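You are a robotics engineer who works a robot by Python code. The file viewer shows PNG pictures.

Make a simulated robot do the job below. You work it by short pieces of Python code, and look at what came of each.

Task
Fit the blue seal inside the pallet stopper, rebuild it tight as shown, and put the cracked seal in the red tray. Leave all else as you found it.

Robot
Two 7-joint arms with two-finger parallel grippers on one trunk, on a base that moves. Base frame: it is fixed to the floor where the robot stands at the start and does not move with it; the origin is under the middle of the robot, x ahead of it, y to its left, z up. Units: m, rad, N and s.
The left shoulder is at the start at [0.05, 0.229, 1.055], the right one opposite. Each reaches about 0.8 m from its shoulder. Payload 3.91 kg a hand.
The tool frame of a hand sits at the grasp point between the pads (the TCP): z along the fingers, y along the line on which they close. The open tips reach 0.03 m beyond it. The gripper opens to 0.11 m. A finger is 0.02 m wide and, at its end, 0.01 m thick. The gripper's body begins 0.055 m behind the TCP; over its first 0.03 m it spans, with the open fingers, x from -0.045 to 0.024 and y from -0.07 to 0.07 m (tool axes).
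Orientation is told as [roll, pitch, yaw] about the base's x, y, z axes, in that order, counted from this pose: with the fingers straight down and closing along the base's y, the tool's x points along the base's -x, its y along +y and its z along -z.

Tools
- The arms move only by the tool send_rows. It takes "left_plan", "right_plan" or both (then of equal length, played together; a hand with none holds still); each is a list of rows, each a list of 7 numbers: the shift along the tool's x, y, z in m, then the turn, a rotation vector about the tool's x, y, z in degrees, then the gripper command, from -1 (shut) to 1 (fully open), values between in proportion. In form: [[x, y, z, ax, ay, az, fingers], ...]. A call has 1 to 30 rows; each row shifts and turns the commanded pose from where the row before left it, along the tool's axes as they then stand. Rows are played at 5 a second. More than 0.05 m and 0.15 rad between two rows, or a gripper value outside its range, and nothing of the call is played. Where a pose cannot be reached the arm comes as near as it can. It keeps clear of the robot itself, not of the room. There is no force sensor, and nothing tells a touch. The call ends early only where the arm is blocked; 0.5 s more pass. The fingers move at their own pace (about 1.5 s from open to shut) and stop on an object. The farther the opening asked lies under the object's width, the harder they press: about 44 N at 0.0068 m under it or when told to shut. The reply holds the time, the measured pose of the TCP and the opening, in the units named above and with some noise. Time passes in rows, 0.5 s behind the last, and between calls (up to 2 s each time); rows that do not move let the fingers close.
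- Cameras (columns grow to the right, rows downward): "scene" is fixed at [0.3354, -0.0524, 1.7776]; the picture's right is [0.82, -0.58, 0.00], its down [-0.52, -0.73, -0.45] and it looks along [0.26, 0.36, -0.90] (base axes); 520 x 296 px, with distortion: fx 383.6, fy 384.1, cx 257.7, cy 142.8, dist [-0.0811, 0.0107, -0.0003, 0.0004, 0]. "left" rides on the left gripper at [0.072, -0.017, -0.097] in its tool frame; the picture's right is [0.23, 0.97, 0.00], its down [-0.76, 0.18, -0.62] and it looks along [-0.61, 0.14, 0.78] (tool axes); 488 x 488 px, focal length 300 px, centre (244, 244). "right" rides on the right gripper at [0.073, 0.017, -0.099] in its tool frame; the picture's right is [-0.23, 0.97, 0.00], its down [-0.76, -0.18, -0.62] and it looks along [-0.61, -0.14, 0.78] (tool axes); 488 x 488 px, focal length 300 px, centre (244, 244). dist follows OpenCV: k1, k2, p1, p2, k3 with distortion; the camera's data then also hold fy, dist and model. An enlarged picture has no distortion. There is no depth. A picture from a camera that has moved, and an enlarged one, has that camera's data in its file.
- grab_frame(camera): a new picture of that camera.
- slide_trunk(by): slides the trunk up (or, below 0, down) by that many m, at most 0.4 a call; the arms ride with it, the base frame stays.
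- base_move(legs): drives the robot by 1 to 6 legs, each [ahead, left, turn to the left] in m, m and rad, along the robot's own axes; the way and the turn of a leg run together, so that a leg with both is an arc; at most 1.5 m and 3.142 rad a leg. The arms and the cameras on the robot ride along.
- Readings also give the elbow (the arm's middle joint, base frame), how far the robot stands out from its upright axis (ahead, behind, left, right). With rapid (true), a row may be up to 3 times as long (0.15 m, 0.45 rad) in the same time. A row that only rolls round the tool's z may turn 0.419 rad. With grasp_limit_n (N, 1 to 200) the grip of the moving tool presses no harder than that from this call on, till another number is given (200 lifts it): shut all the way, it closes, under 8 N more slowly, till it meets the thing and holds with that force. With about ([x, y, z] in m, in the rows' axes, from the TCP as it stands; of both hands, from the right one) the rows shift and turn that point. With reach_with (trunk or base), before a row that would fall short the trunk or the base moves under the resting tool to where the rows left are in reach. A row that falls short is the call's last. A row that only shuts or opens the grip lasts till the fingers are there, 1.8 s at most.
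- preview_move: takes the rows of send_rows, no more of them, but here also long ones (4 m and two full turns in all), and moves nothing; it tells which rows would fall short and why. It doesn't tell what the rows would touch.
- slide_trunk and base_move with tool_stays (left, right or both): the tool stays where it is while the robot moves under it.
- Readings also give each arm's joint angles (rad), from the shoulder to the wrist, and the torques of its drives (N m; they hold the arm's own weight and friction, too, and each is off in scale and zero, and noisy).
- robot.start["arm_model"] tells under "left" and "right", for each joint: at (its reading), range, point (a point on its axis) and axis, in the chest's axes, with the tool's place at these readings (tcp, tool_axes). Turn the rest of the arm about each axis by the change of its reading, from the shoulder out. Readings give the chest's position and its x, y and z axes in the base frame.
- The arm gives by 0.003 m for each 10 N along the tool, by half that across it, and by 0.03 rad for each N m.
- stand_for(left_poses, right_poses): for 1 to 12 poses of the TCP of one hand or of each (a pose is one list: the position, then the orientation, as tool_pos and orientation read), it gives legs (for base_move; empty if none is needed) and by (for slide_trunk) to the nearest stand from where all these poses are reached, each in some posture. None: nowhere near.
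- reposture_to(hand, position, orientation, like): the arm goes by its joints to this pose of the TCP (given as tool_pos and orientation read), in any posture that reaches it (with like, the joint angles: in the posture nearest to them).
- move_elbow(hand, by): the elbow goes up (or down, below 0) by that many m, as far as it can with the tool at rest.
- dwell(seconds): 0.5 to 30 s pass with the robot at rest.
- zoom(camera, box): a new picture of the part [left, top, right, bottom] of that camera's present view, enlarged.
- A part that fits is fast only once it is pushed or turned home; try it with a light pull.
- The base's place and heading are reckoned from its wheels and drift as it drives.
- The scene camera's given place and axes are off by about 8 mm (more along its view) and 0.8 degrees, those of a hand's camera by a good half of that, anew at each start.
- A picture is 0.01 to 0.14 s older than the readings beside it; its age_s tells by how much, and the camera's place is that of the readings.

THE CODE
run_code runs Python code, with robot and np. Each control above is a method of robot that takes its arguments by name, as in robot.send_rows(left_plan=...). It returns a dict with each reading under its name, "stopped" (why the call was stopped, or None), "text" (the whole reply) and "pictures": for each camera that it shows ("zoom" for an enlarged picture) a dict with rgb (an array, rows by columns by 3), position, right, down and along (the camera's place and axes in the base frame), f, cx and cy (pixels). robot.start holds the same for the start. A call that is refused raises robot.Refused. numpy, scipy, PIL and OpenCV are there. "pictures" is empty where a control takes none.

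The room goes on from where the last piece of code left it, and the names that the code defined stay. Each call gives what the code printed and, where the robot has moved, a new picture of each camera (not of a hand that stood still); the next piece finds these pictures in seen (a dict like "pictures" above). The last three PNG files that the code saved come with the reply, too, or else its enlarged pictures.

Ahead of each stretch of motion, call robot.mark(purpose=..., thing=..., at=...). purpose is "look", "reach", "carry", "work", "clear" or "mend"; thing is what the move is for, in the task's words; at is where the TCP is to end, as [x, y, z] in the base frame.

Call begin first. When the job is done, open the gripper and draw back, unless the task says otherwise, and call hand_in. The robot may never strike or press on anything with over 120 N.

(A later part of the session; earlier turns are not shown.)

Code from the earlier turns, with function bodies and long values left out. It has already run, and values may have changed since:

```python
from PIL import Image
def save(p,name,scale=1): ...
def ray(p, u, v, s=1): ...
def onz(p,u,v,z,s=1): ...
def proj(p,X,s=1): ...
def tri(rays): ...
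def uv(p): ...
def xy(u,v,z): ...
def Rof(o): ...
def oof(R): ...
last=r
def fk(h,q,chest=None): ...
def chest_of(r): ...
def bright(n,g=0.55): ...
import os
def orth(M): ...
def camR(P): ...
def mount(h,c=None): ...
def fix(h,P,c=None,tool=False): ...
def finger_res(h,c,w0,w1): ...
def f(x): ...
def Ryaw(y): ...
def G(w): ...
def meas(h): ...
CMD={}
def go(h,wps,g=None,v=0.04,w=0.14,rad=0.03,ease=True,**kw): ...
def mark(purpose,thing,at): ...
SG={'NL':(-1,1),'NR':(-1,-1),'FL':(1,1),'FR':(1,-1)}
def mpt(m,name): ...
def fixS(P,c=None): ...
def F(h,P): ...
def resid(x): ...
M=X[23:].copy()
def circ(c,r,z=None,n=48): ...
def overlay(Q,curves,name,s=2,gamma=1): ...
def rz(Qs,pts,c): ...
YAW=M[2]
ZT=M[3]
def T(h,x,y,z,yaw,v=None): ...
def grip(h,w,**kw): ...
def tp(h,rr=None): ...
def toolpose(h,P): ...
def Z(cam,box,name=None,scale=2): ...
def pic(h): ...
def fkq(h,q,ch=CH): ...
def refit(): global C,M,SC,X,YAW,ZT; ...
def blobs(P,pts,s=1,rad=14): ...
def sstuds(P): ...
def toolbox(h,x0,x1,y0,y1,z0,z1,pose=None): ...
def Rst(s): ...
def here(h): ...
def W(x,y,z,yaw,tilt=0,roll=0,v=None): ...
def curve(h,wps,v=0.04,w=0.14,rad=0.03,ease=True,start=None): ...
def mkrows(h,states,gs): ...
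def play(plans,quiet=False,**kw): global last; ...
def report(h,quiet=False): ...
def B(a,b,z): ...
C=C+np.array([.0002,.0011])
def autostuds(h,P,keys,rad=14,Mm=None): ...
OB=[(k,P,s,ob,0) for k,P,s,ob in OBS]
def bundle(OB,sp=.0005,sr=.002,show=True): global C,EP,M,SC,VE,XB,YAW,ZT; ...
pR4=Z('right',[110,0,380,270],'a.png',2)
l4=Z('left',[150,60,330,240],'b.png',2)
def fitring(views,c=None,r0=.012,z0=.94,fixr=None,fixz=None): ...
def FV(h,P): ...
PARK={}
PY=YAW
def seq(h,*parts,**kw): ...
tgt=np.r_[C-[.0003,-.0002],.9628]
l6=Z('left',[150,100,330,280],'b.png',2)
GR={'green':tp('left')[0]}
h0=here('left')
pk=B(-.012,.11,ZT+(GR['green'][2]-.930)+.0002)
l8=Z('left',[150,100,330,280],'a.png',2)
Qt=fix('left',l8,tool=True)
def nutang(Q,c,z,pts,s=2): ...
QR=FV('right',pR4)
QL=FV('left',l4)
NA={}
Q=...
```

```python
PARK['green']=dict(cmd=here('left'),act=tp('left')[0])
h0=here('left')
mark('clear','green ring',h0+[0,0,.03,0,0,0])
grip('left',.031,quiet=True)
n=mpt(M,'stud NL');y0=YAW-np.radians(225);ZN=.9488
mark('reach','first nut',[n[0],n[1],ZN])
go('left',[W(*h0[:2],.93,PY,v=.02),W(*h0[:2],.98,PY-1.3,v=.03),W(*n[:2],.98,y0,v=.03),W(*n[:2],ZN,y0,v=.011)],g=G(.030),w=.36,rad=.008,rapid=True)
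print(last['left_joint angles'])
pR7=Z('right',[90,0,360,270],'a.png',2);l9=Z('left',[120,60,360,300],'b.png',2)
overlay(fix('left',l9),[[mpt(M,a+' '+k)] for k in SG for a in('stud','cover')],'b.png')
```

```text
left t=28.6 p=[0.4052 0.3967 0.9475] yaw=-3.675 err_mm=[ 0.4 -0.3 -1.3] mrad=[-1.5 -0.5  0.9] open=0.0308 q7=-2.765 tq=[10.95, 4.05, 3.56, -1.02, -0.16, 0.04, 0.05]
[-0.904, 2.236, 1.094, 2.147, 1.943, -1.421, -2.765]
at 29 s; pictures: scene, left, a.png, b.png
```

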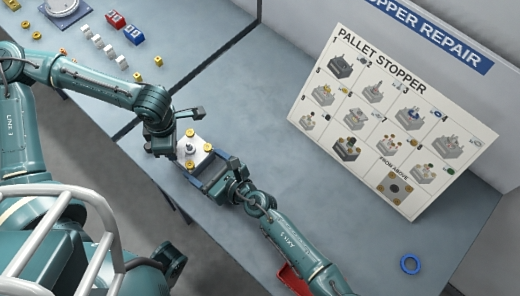

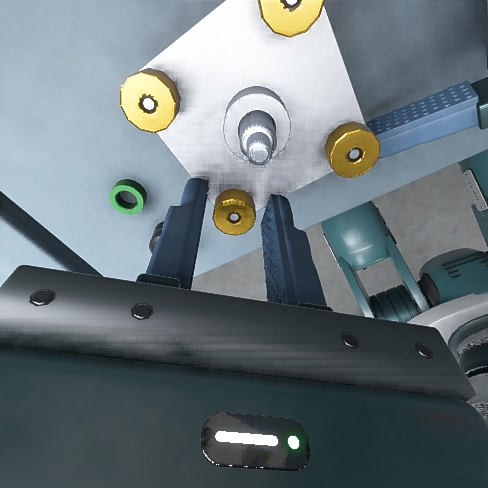

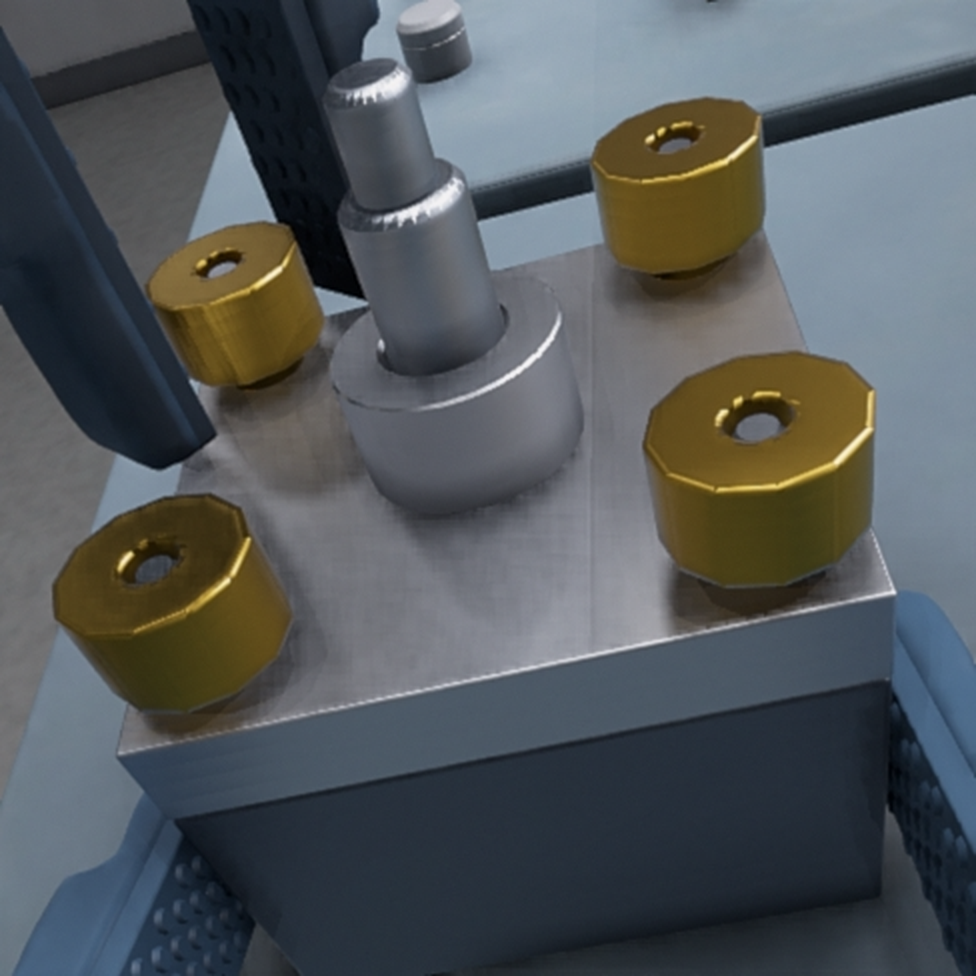

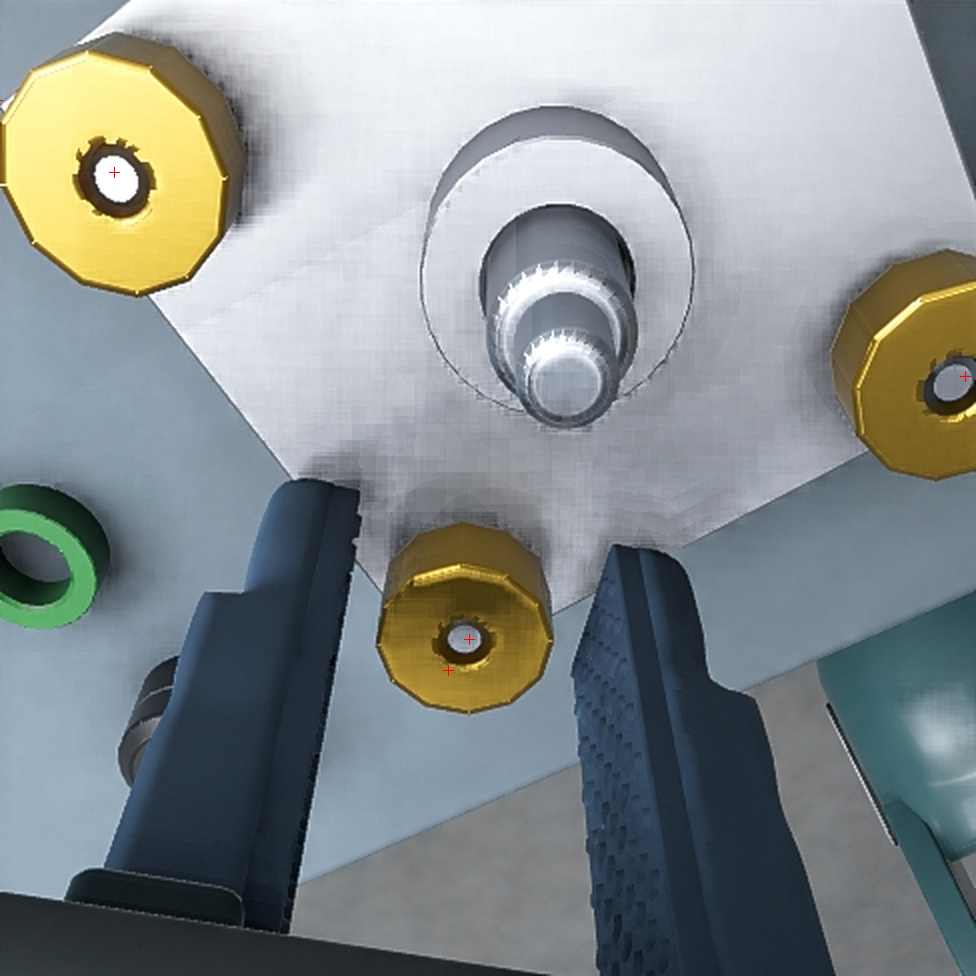

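```python
l9b=Z('left',[200,0,420,220],'a.png',2)
OB.append(('left',l6,1,autostuds('left',l6,['NL','NR'],24),2))
OB.append(('left',l9,1,autostuds('left',l9,['NL','FL'],18),2))
o=autostuds('left',l9b,['NR'],18);print(o)
OB.append(('left',l9b,1,o,2))
bundle(OB)
print(mpt(M,'stud NL'),tp('left')[0])
overlay(FV('left',l9b),[[mpt(M,a+' '+k)] for k in SG for a in('stud','cover')],'a.png')
```

```text
{'stud NR': (np.float64(342.2346278317152), np.float64(341.9271844660194))}
L [ 7.382   1.3497 -8.281  -7.7344  0.5771  0.0265] R [ 0.5868  1.9917 -1.0104  1.1769  0.724  -1.2178] S [ 1.9476  6.3832 -2.4275 -6.5851 -9.8016  3.1662]
M [0.4421 0.3752 0.2503 0.8608 0.0307 0.0689 0.0412 0.0547 0.0423 0.1063] ep [[ 0.1552  1.0348 -2.0194]
 [ 0.4005  1.41    2.0585]] rms 0.6447853707049797
left 0 [-0.5 -0.2 -0.1 -0.3  0.5  0.5]
right 0 [-0.7  0.9 -0.3  0.   1.2  0.8]
old 0 [ 0.   0.  -0.5 -1.5  1.5  0.1]
left 0 [-0.1  0.4  0.6  1.2 -0.9 -0.1]
left 1 [ 0.3  0.5 -0.1  0.2 -0.3  0.4]
right 1 [ 0.2 -0.1 -0.4  0.1  0.2 -0.5]
left 2 [-0.2 -0.1 -0.1  0.7 -1.4 -2.1]
right 2 [ 0.6 -0.4 -0.  -0.7  0.3 -0.1]
left 2 [-0.4  0.1 -0.  -0.1  0.2  0.4]
left 2 [ 0.6 -0.3  0.9  0.  -0.5  1.2]
left 2 [ 0.3 -0.8  0.1 -0.3 -0.1  0.1]
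[0.4047 0.3973 0.9297] [0.4052 0.3967 0.9475]
at 29 s; pictures: a.png
```

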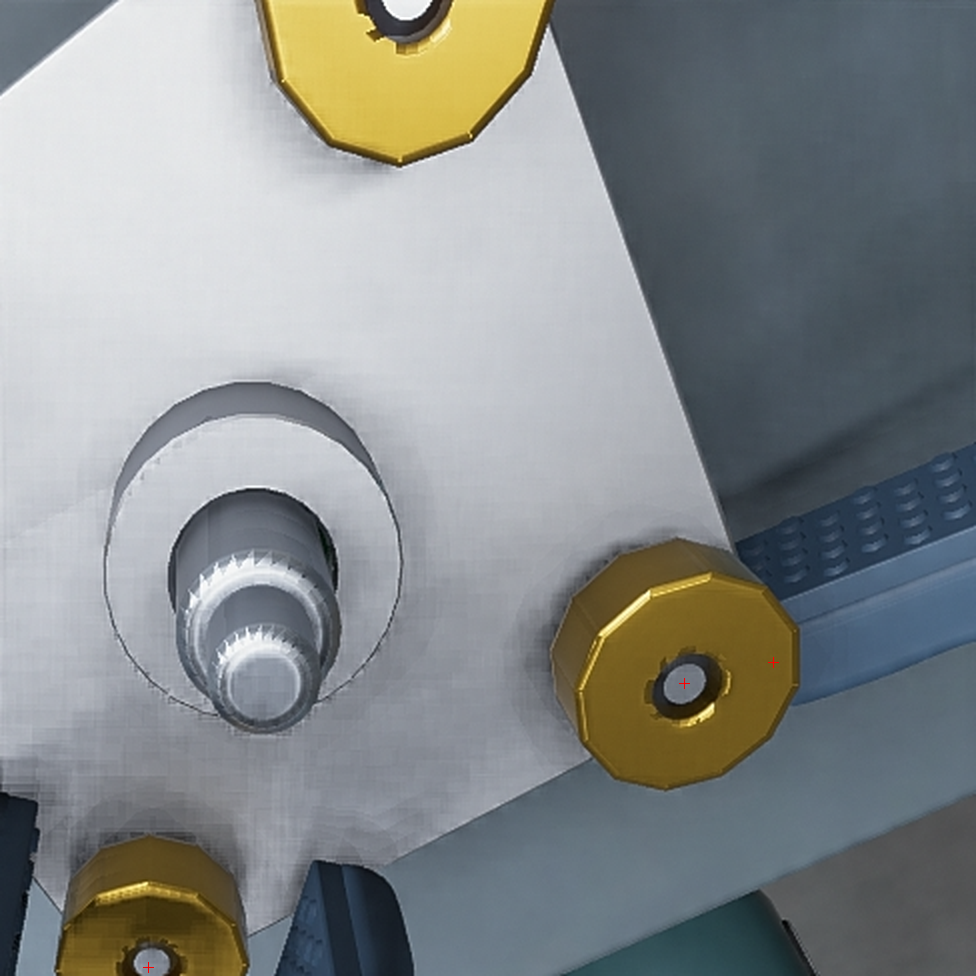

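```python
mark('work','first nut',here('left'))
grip('left',0)
a0=Z('right',[100,30,220,150],'a.png',2);b0=Z('left',[190,170,280,260],'c.png',2);z0=tp('left')[0][2]
h0=here('left')
play({'left':([h0+[0,0,0,a,0,0] for a in np.radians([5,15,30,50,70,90])],None)});report('right')
a1=Z('right',[100,30,220,150],'b.png',2);b1=Z('left',[190,170,280,260],'d.png',2)
def side(names,out,g=1):
    ims=[np.array(Image.open(n)) for n in names];hh=max(i.shape[0] for i in ims)
    ims=[np.pad(i,((0,hh-i.shape[0]),(0,0),(0,0))) for i in ims]
    for n in names: os.remove(n)
    Image.fromarray(((np.hstack(ims)/255.)**g*255).astype(np.uint8)).save(out)
side(['a.png','b.png'],'e.png',.8);side(['c.png','d.png'],'f.png',.8)
```

```text
left t=29.4 p=[0.4052 0.3967 0.9474] yaw=-3.675 err_mm=[ 0.4 -0.3 -1.4] mrad=[-3.7 -0.5  1.7] open=0.0203 q7=-2.765 tq=[11.02, 3.84, 3.6, -1.29, 0.11, 0.08, -0.08]
left t=31.0 p=[0.4047 0.3978 0.9476] yaw=-2.104 err_mm=[-0.1  0.8 -1.2] mrad=[ 4.4 -0.8  5.7] open=0.0203 q7=-1.239 tq=[10.56, 5.61, 3.59, -1.98, -0.06, 0.69, -0.02]
right t=31.0 p=[0.4541 0.328  0.8912] yaw=-1.319 err_mm=[ 0.2  0.3 -1.3] mrad=[-1.1 -0.8 -0.6] open=0.084 q7=-1.201 tq=[11.74, -1.16, 7.59, 1.4, 0.03, -0.22, -0.24]
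at 31 s; pictures: scene, left, e.png, f.png
```

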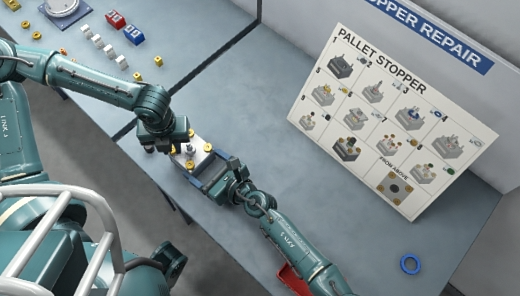

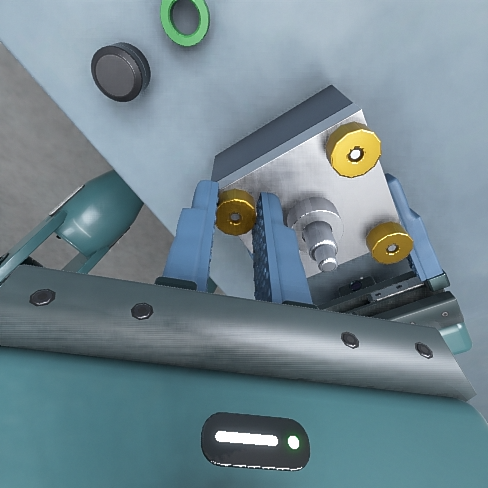

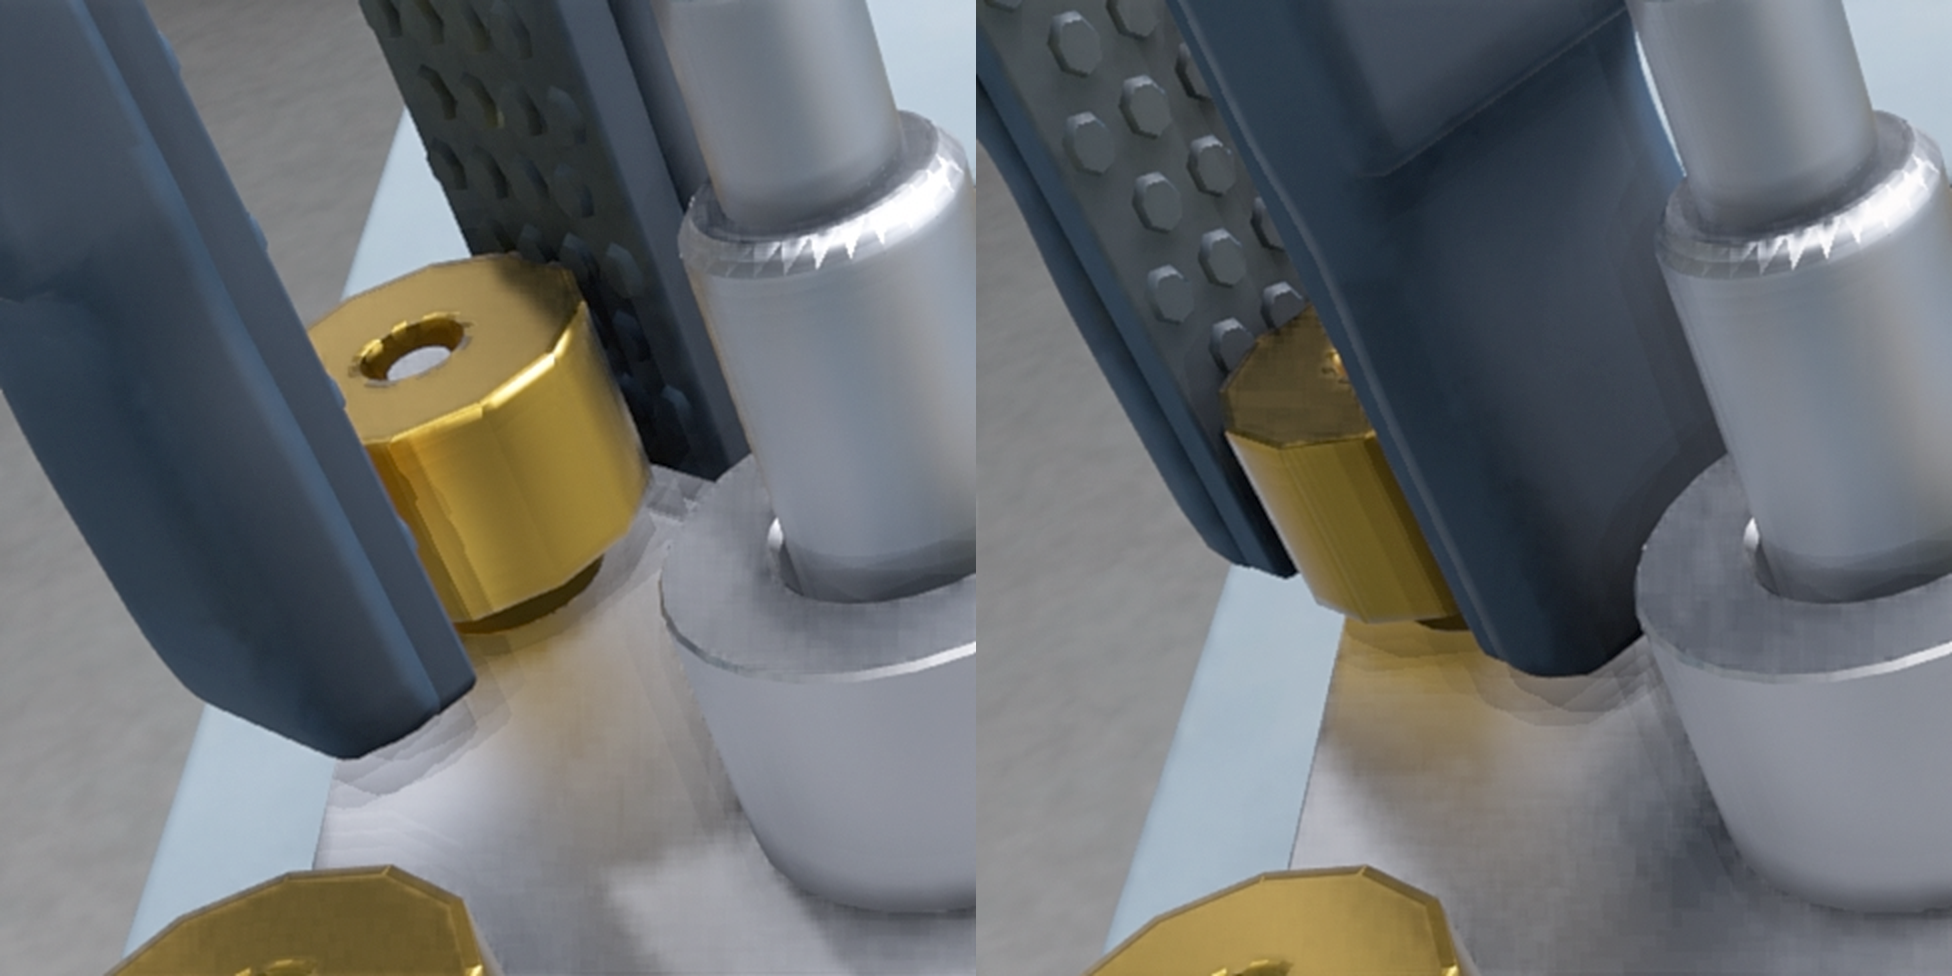

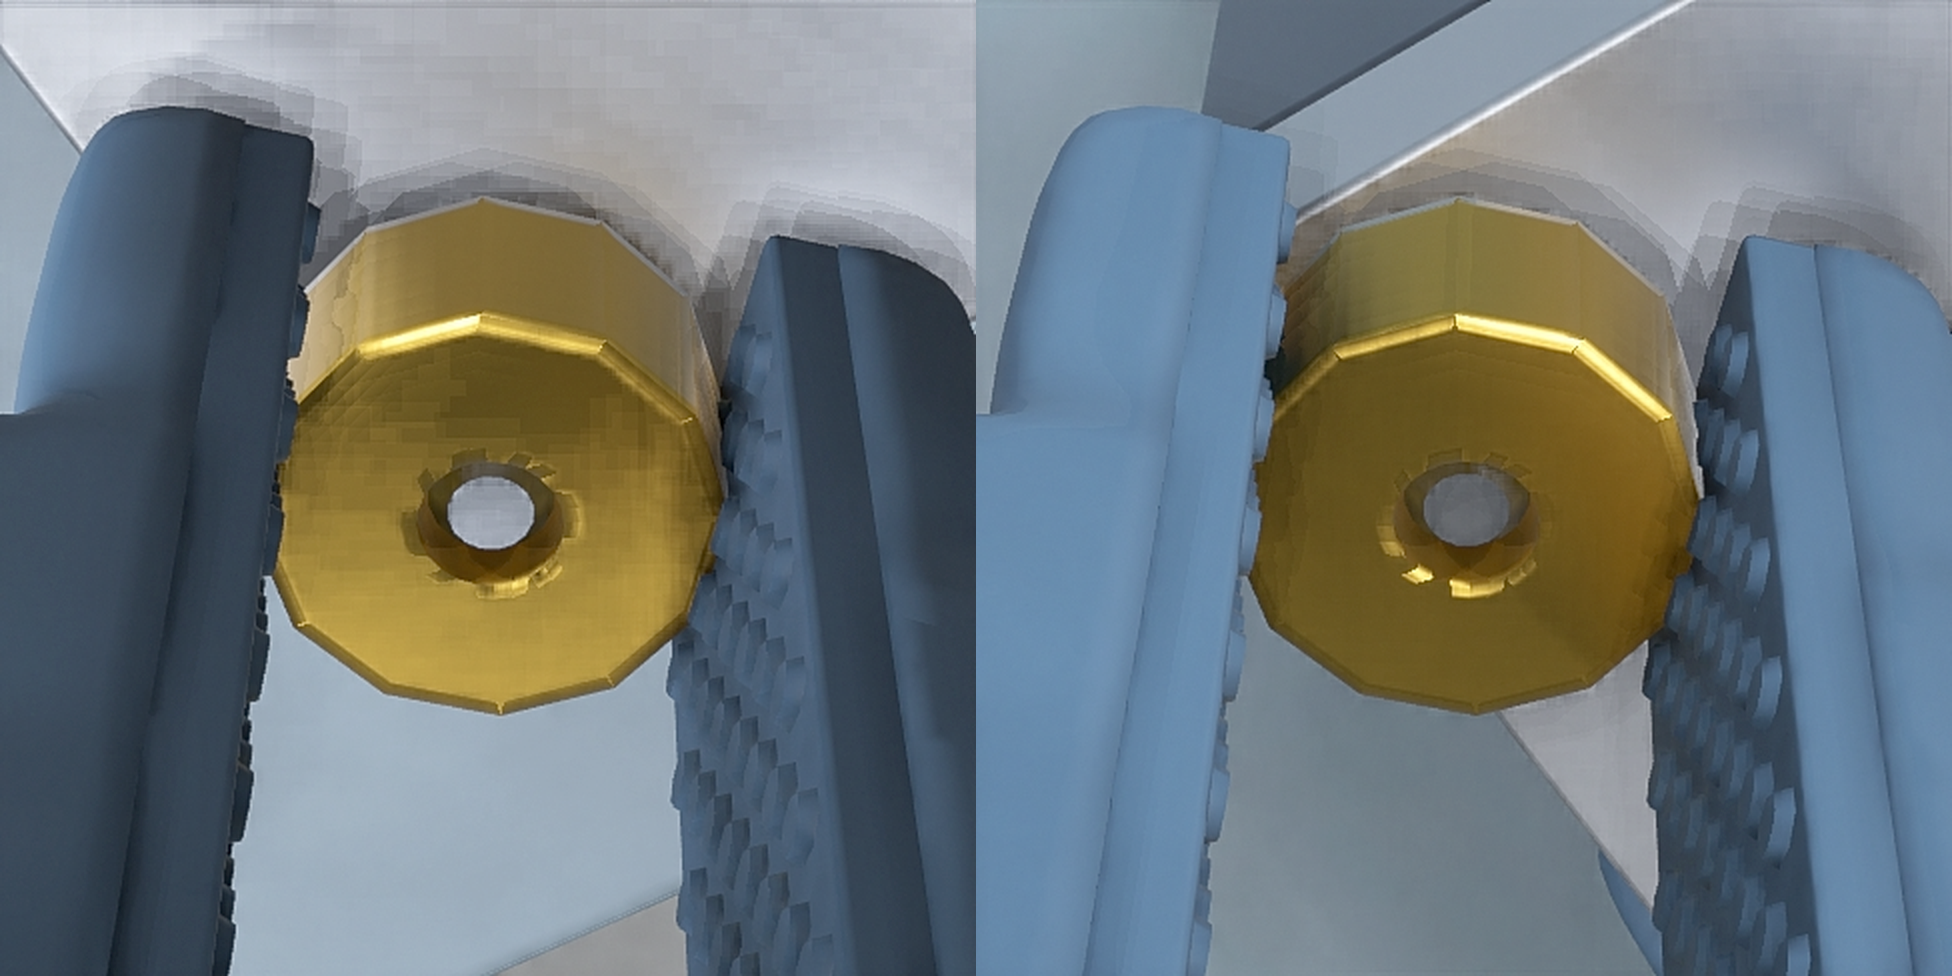

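```python
def spin(h,dyaw,dz=0,step=.40,start=None,lift=0):
    s0=here(h) if start is None else np.array(start);N=int(np.ceil(abs(dyaw)/step))+1
    wt=np.ones(N);wt[0]=wt[-1]=.5;f=np.cumsum(wt)/wt.sum()
    out=[s0+np.array([0,0,dz*x,dyaw*x,0,0]) for x in f]
    if lift: out[-2]=out[-2]+[0,0,lift*.4,0,0,0];out[-1]=out[-1]+[0,0,lift,0,0,0]
    return out
play({'left':(spin('left',np.radians(225),.0006,lift=.0025),None)},rapid=True);report('right')
a1=Z('right',[100,30,220,150],'b.png',2);b1=Z('left',[190,170,280,260],'d.png',2)
side(['b.png','d.png'],'e.png',.8)
```

```text
left t=33.6 p=[0.4043 0.3961 0.949 ] yaw=1.823 err_mm=[-0.5 -0.9 -2.9] mrad=[0.1 2.6 0.5] open=0.0203 q7=2.592 tq=[13.3, 4.84, 3.96, -3.57, -0.43, -0.2, 0.07]
right t=33.6 p=[0.4534 0.3285 0.8914] yaw=-1.319 err_mm=[-0.4  0.8 -1.1] mrad=[ 3.7  1.1 -2.9] open=0.084 q7=-1.203 tq=[13.55, -0.91, 5.97, 1.47, 0.04, -0.2, 0.16]
at 34 s; pictures: scene, left, e.png
```

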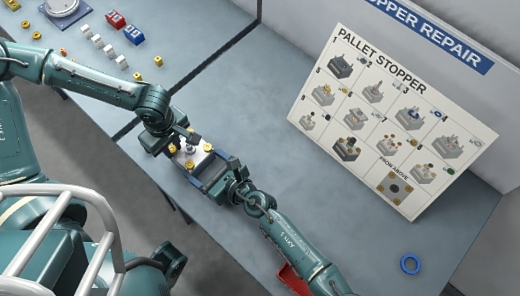

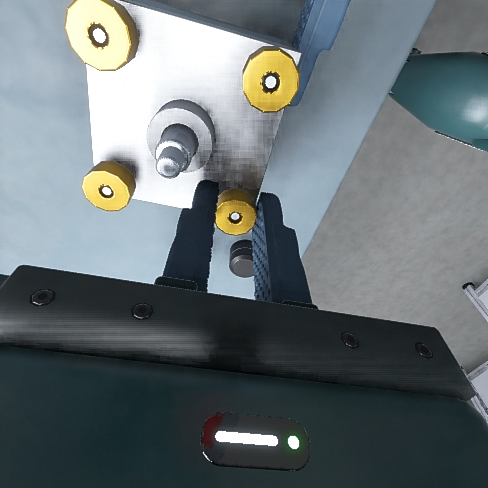

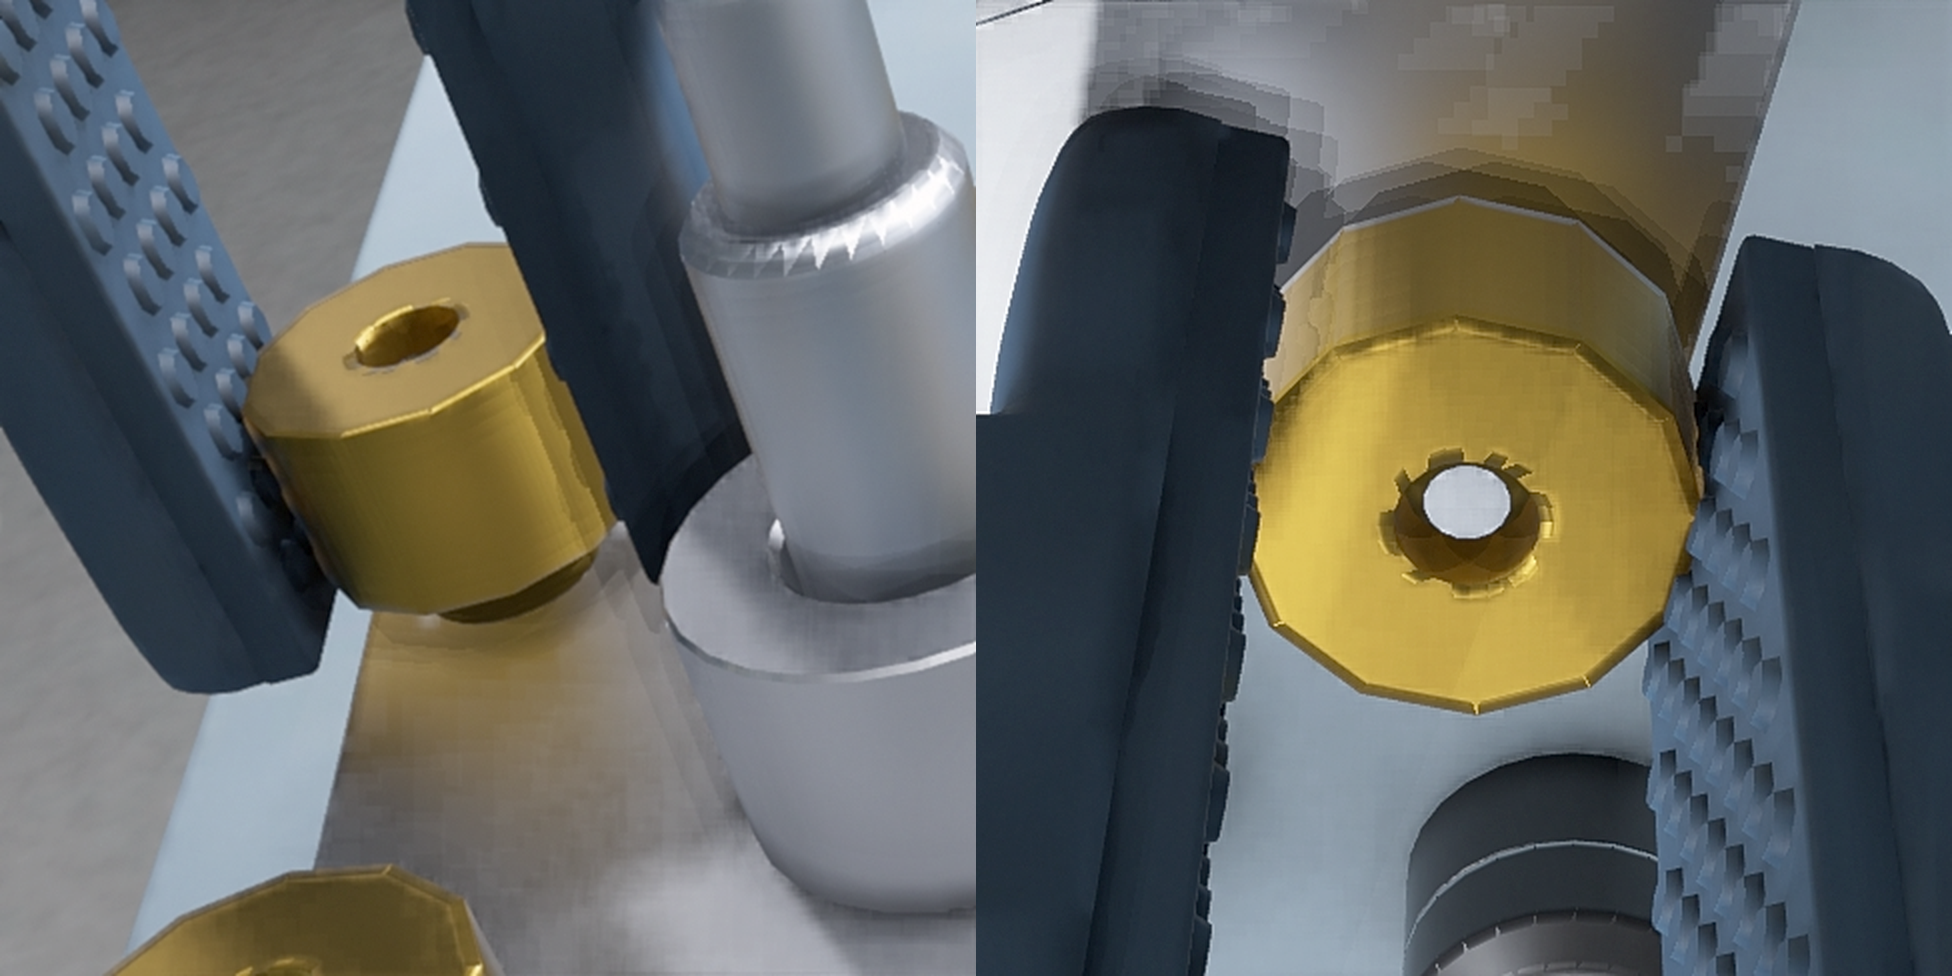

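```python
def rewind(h,dyaw,z=None,w=.028,xy_=None):
    s0=here(h);s1=s0.copy()
    if z is not None: s1[2]=z
    if xy_ is not None: s1[:2]=xy_
    a=[s1,s1]          # fingers open while the pull is eased
    b=spin(h,dyaw,start=s1)
    return a+b
n=mpt(M,'stud NL')
rw=rewind('left',-np.radians(300),z=.9492,xy_=n[:2])
st_=spin('left',np.radians(315),.0009,start=rw[-1],lift=.0025)
seq('left',(rw,G(.028)),([rw[-1]]*2,[G(.028),-1]),rapid=True)
seq('left',(st_,-1),rapid=True)
a1=Z('right',[100,30,220,150],'b.png',2);b1=Z('left',[190,170,280,260],'d.png',2)
side(['b.png','d.png'],'e.png',.8)
```

```text
left t=37.6 p=[0.4055 0.3973 0.95  ] yaw=-3.413 err_mm=[ 0.8 -0.1  0.8] mrad=[ 2.9  0.3 -1.3] open=0.0203 q7=-2.517 tq=[10.88, 3.76, 3.51, -1.25, -0.2, -0.13, 0.04]
left t=41.0 p=[0.4048 0.3969 0.9508] yaw=2.085 err_mm=[ 0.  -0.5 -1.8] mrad=[-3.7  3.8  3.6] open=0.0203 q7=2.857 tq=[13.23, 4.93, 3.68, -3.36, -0.24, -0.22, 0.03]
at 41 s; pictures: scene, left, e.png
```

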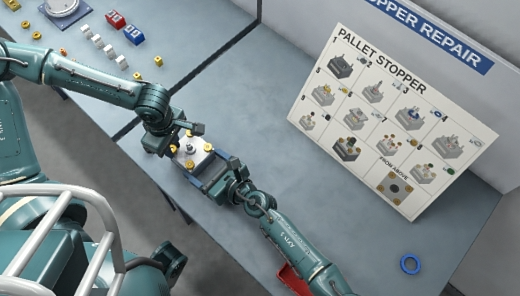

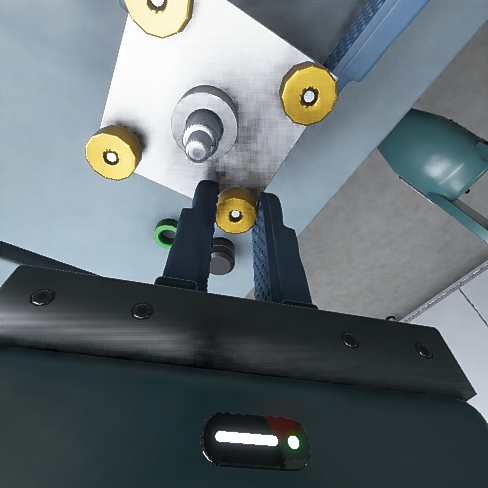

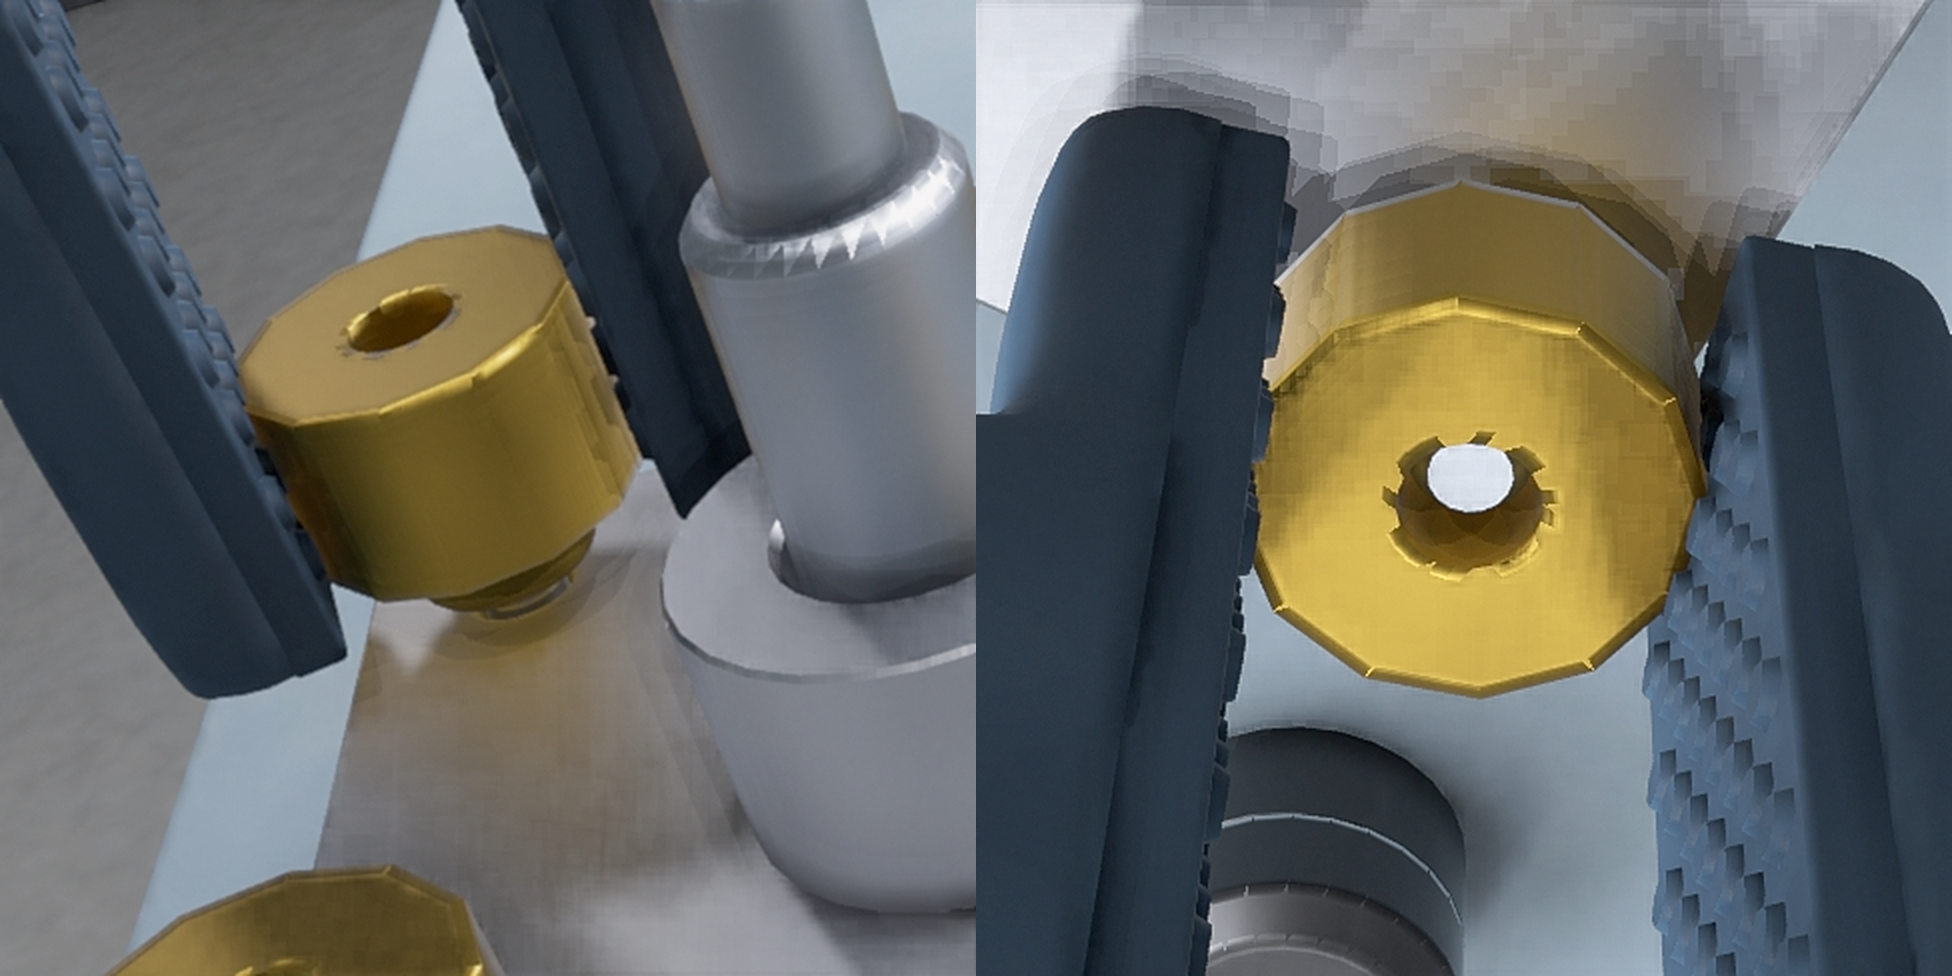

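```python
def stroke(k,turned,ang=330,back=None,zbase=.9486):
    n=mpt(M,'stud '+k);back=ang if back is None else back
    rw=rewind('left',-np.radians(back),z=zbase+turned/360*.001,xy_=n[:2])
    seq('left',(rw,G(.028)),([rw[-1]]*2,[G(.028),-1]),rapid=True,quiet=True)
    zg=tp('left')[0][2];op=last['left_opening'];t0=np.array(last['left_joint torques'])
    seq('left',(spin('left',np.radians(ang),ang/360*.001,lift=.003),-1),rapid=True,quiet=True)
    rise=tp('left')[0][2]-zg;dt=np.array(last['left_joint torques'])-t0
    print(k,'turned',turned+ang,'open',op,last['left_opening'],'zg',round(zg,4),'rise mm',round(rise*1e3,1),'err',(CMD['left']['err']*1e3).round(1),'dtq',dt.round(1),'q7',last['left_joint angles'][6])
    return turned+ang,rise,zg
turned=630
for i in range(2):
    turned,rise,zg=stroke('NL',turned)
    if rise>.0025 or last['stopped']: break
a1=Z('right',[100,30,220,150],'b.png',2);b1=Z('left',[190,170,280,260],'d.png',2)
side(['b.png','d.png'],'e.png',.8)
```

```text
NL turned 960 open 0.0203 0.0203 zg 0.9494 rise mm 2.0 err [ 0.4 -0.6 -2.8  0.3  4.7  4.4] dtq [ 3.2  1.5  1.3 -2.8 -0.5  0.2  0. ] q7 2.847
NL turned 1290 open 0.0203 0.0203 zg 0.9526 rise mm 1.0 err [ 0.1 -0.3 -1.6  0.  -0.4  6.2] dtq [ 1.9  1.3  0.5 -1.8  0.1 -0.2 -0.1] q7 2.845
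at 57 s; pictures: scene, e.png
```

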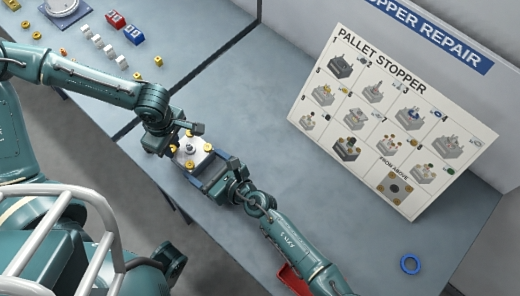

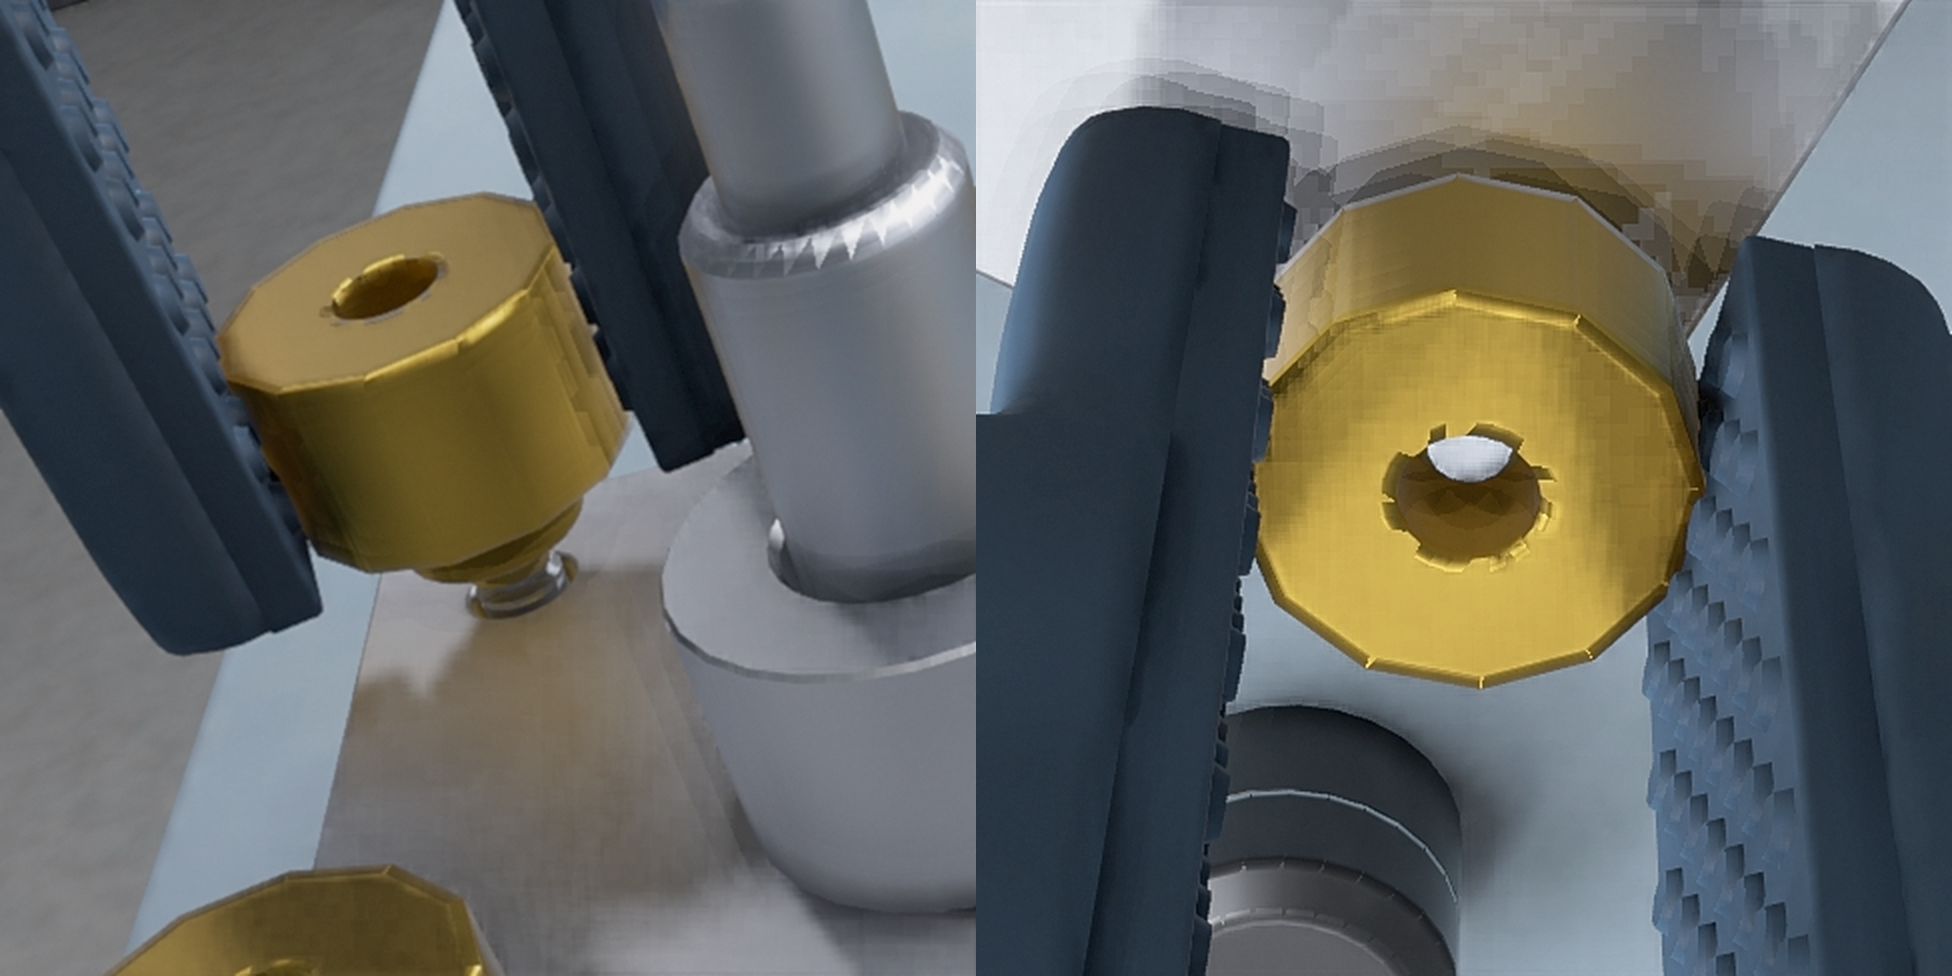

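```python
import time; t_=time.time()
def stroke(k,turned,ang=330,back=None,zbase=.9486,lift=.003):
    n=mpt(M,'stud '+k);back=ang if back is None else back
    rw=rewind('left',-np.radians(back),z=zbase+turned/360*.001,xy_=n[:2])
    seq('left',(rw,G(.028)),([rw[-1]],[-1]),rapid=True,quiet=True)
    zg=tp('left')[0][2];op=last['left_opening'];t0=np.array(last['left_joint torques'])
    seq('left',(spin('left',np.radians(ang),ang/360*.001,lift=lift),-1),rapid=True,quiet=True)
    rise=tp('left')[0][2]-zg;dt=np.array(last['left_joint torques'])-t0
    fz=(dt[0]/.32-dt[3]/.28)/2
    print(k,'turned',turned+ang,'t',last['time_s'],'open',op,last['left_opening'],'zg',round(zg,4),'rise',round(rise*1e3,1),'err',(CMD['left']['err']*1e3).round(1),'pull N',round(fz,1),'q7',last['left_joint angles'][6])
    return turned+ang,rise,fz,zg
for i in range(3):
    turned,rise,fz,zg=stroke('NL',turned)
    if (rise>.0025 and fz<4) or last['stopped']: break
a1=Z('right',[100,30,220,150],'b.png',2);b1=Z('left',[190,170,280,260],'d.png',2)
side(['b.png','d.png'],'e.png',.8);print(time.time()-t_)
```

```text
NL turned 1620 t 65.1 open 0.0203 0.0203 zg 0.9531 rise 3.8 err [ 0.2 -0.7  0.9 -1.5  0.1  2.7] pull N 1.0 q7 2.833
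32.53435683250427
at 65 s; pictures: scene, left, e.png
```

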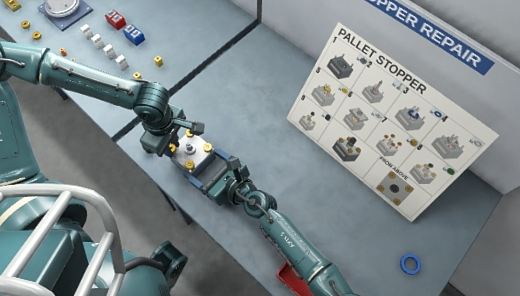

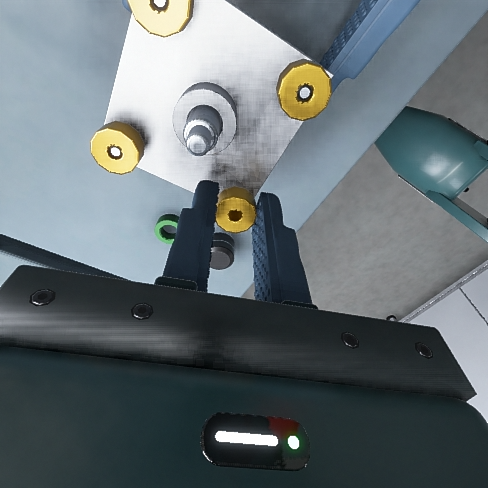

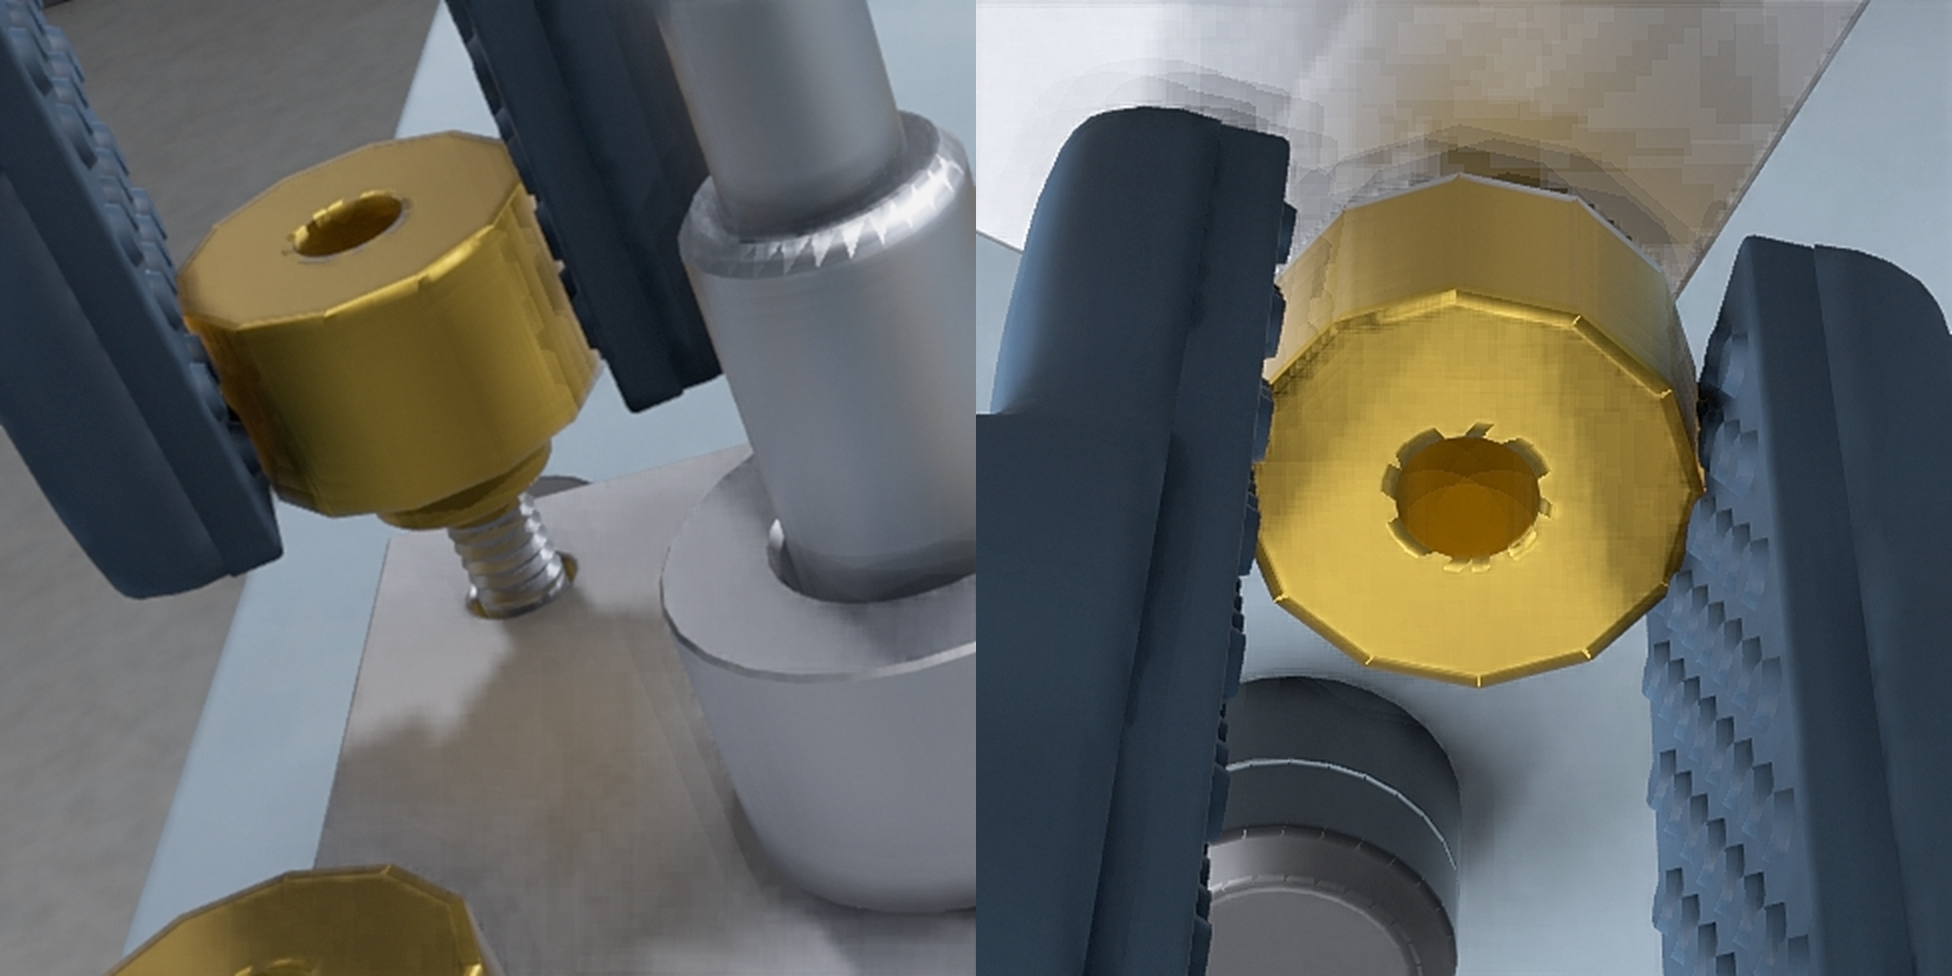

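```python
NP={'NL':(.05,.122),'FL':(.05,.085),'FR':(.117,.085),'NR':(.117,.122)}
def park_nut(k,foot,via=None):
    h0=here('left');y=h0[3];pk=B(*NP[k],ZT+foot+.0003)
    mark('carry','nut '+k,pk)
    wp=[W(*h0[:2],.980,y,v=.011)]
    if via is not None: wp+=[W(*v_,y,v=.035) for v_ in via]
    wp+=[W(*pk[:2],.972,y,v=.035),W(*pk[:2],pk[2]+.012,y,v=.028),W(*pk,y,v=.007)]
    go('left',wp,rad=.012)
    PARK[k]=dict(cmd=here('left'),act=tp('left')[0],foot=foot)
foot=zg-(1290/360*.001)-(ZT+M[7]);print(foot)
park_nut('NL',foot)
b1=Z('left',[150,120,330,300],'b.png',2);a1=Z('right',[90,0,360,270],'a.png',2);side(['a.png','b.png'],'e.png',.8)
```

```text
0.03399132231795332
left t=67.4 p=[0.4596 0.5046 0.897 ] yaw=2.085 err_mm=[-0.7 -1.2  1.9] mrad=[-1.5  1.5  0. ] open=0.0203 q7=2.525 tq=[12.92, 6.37, 3.66, -1.22, -0.12, 0.05, 0.08]
at 67 s; pictures: scene, left, e.png
```

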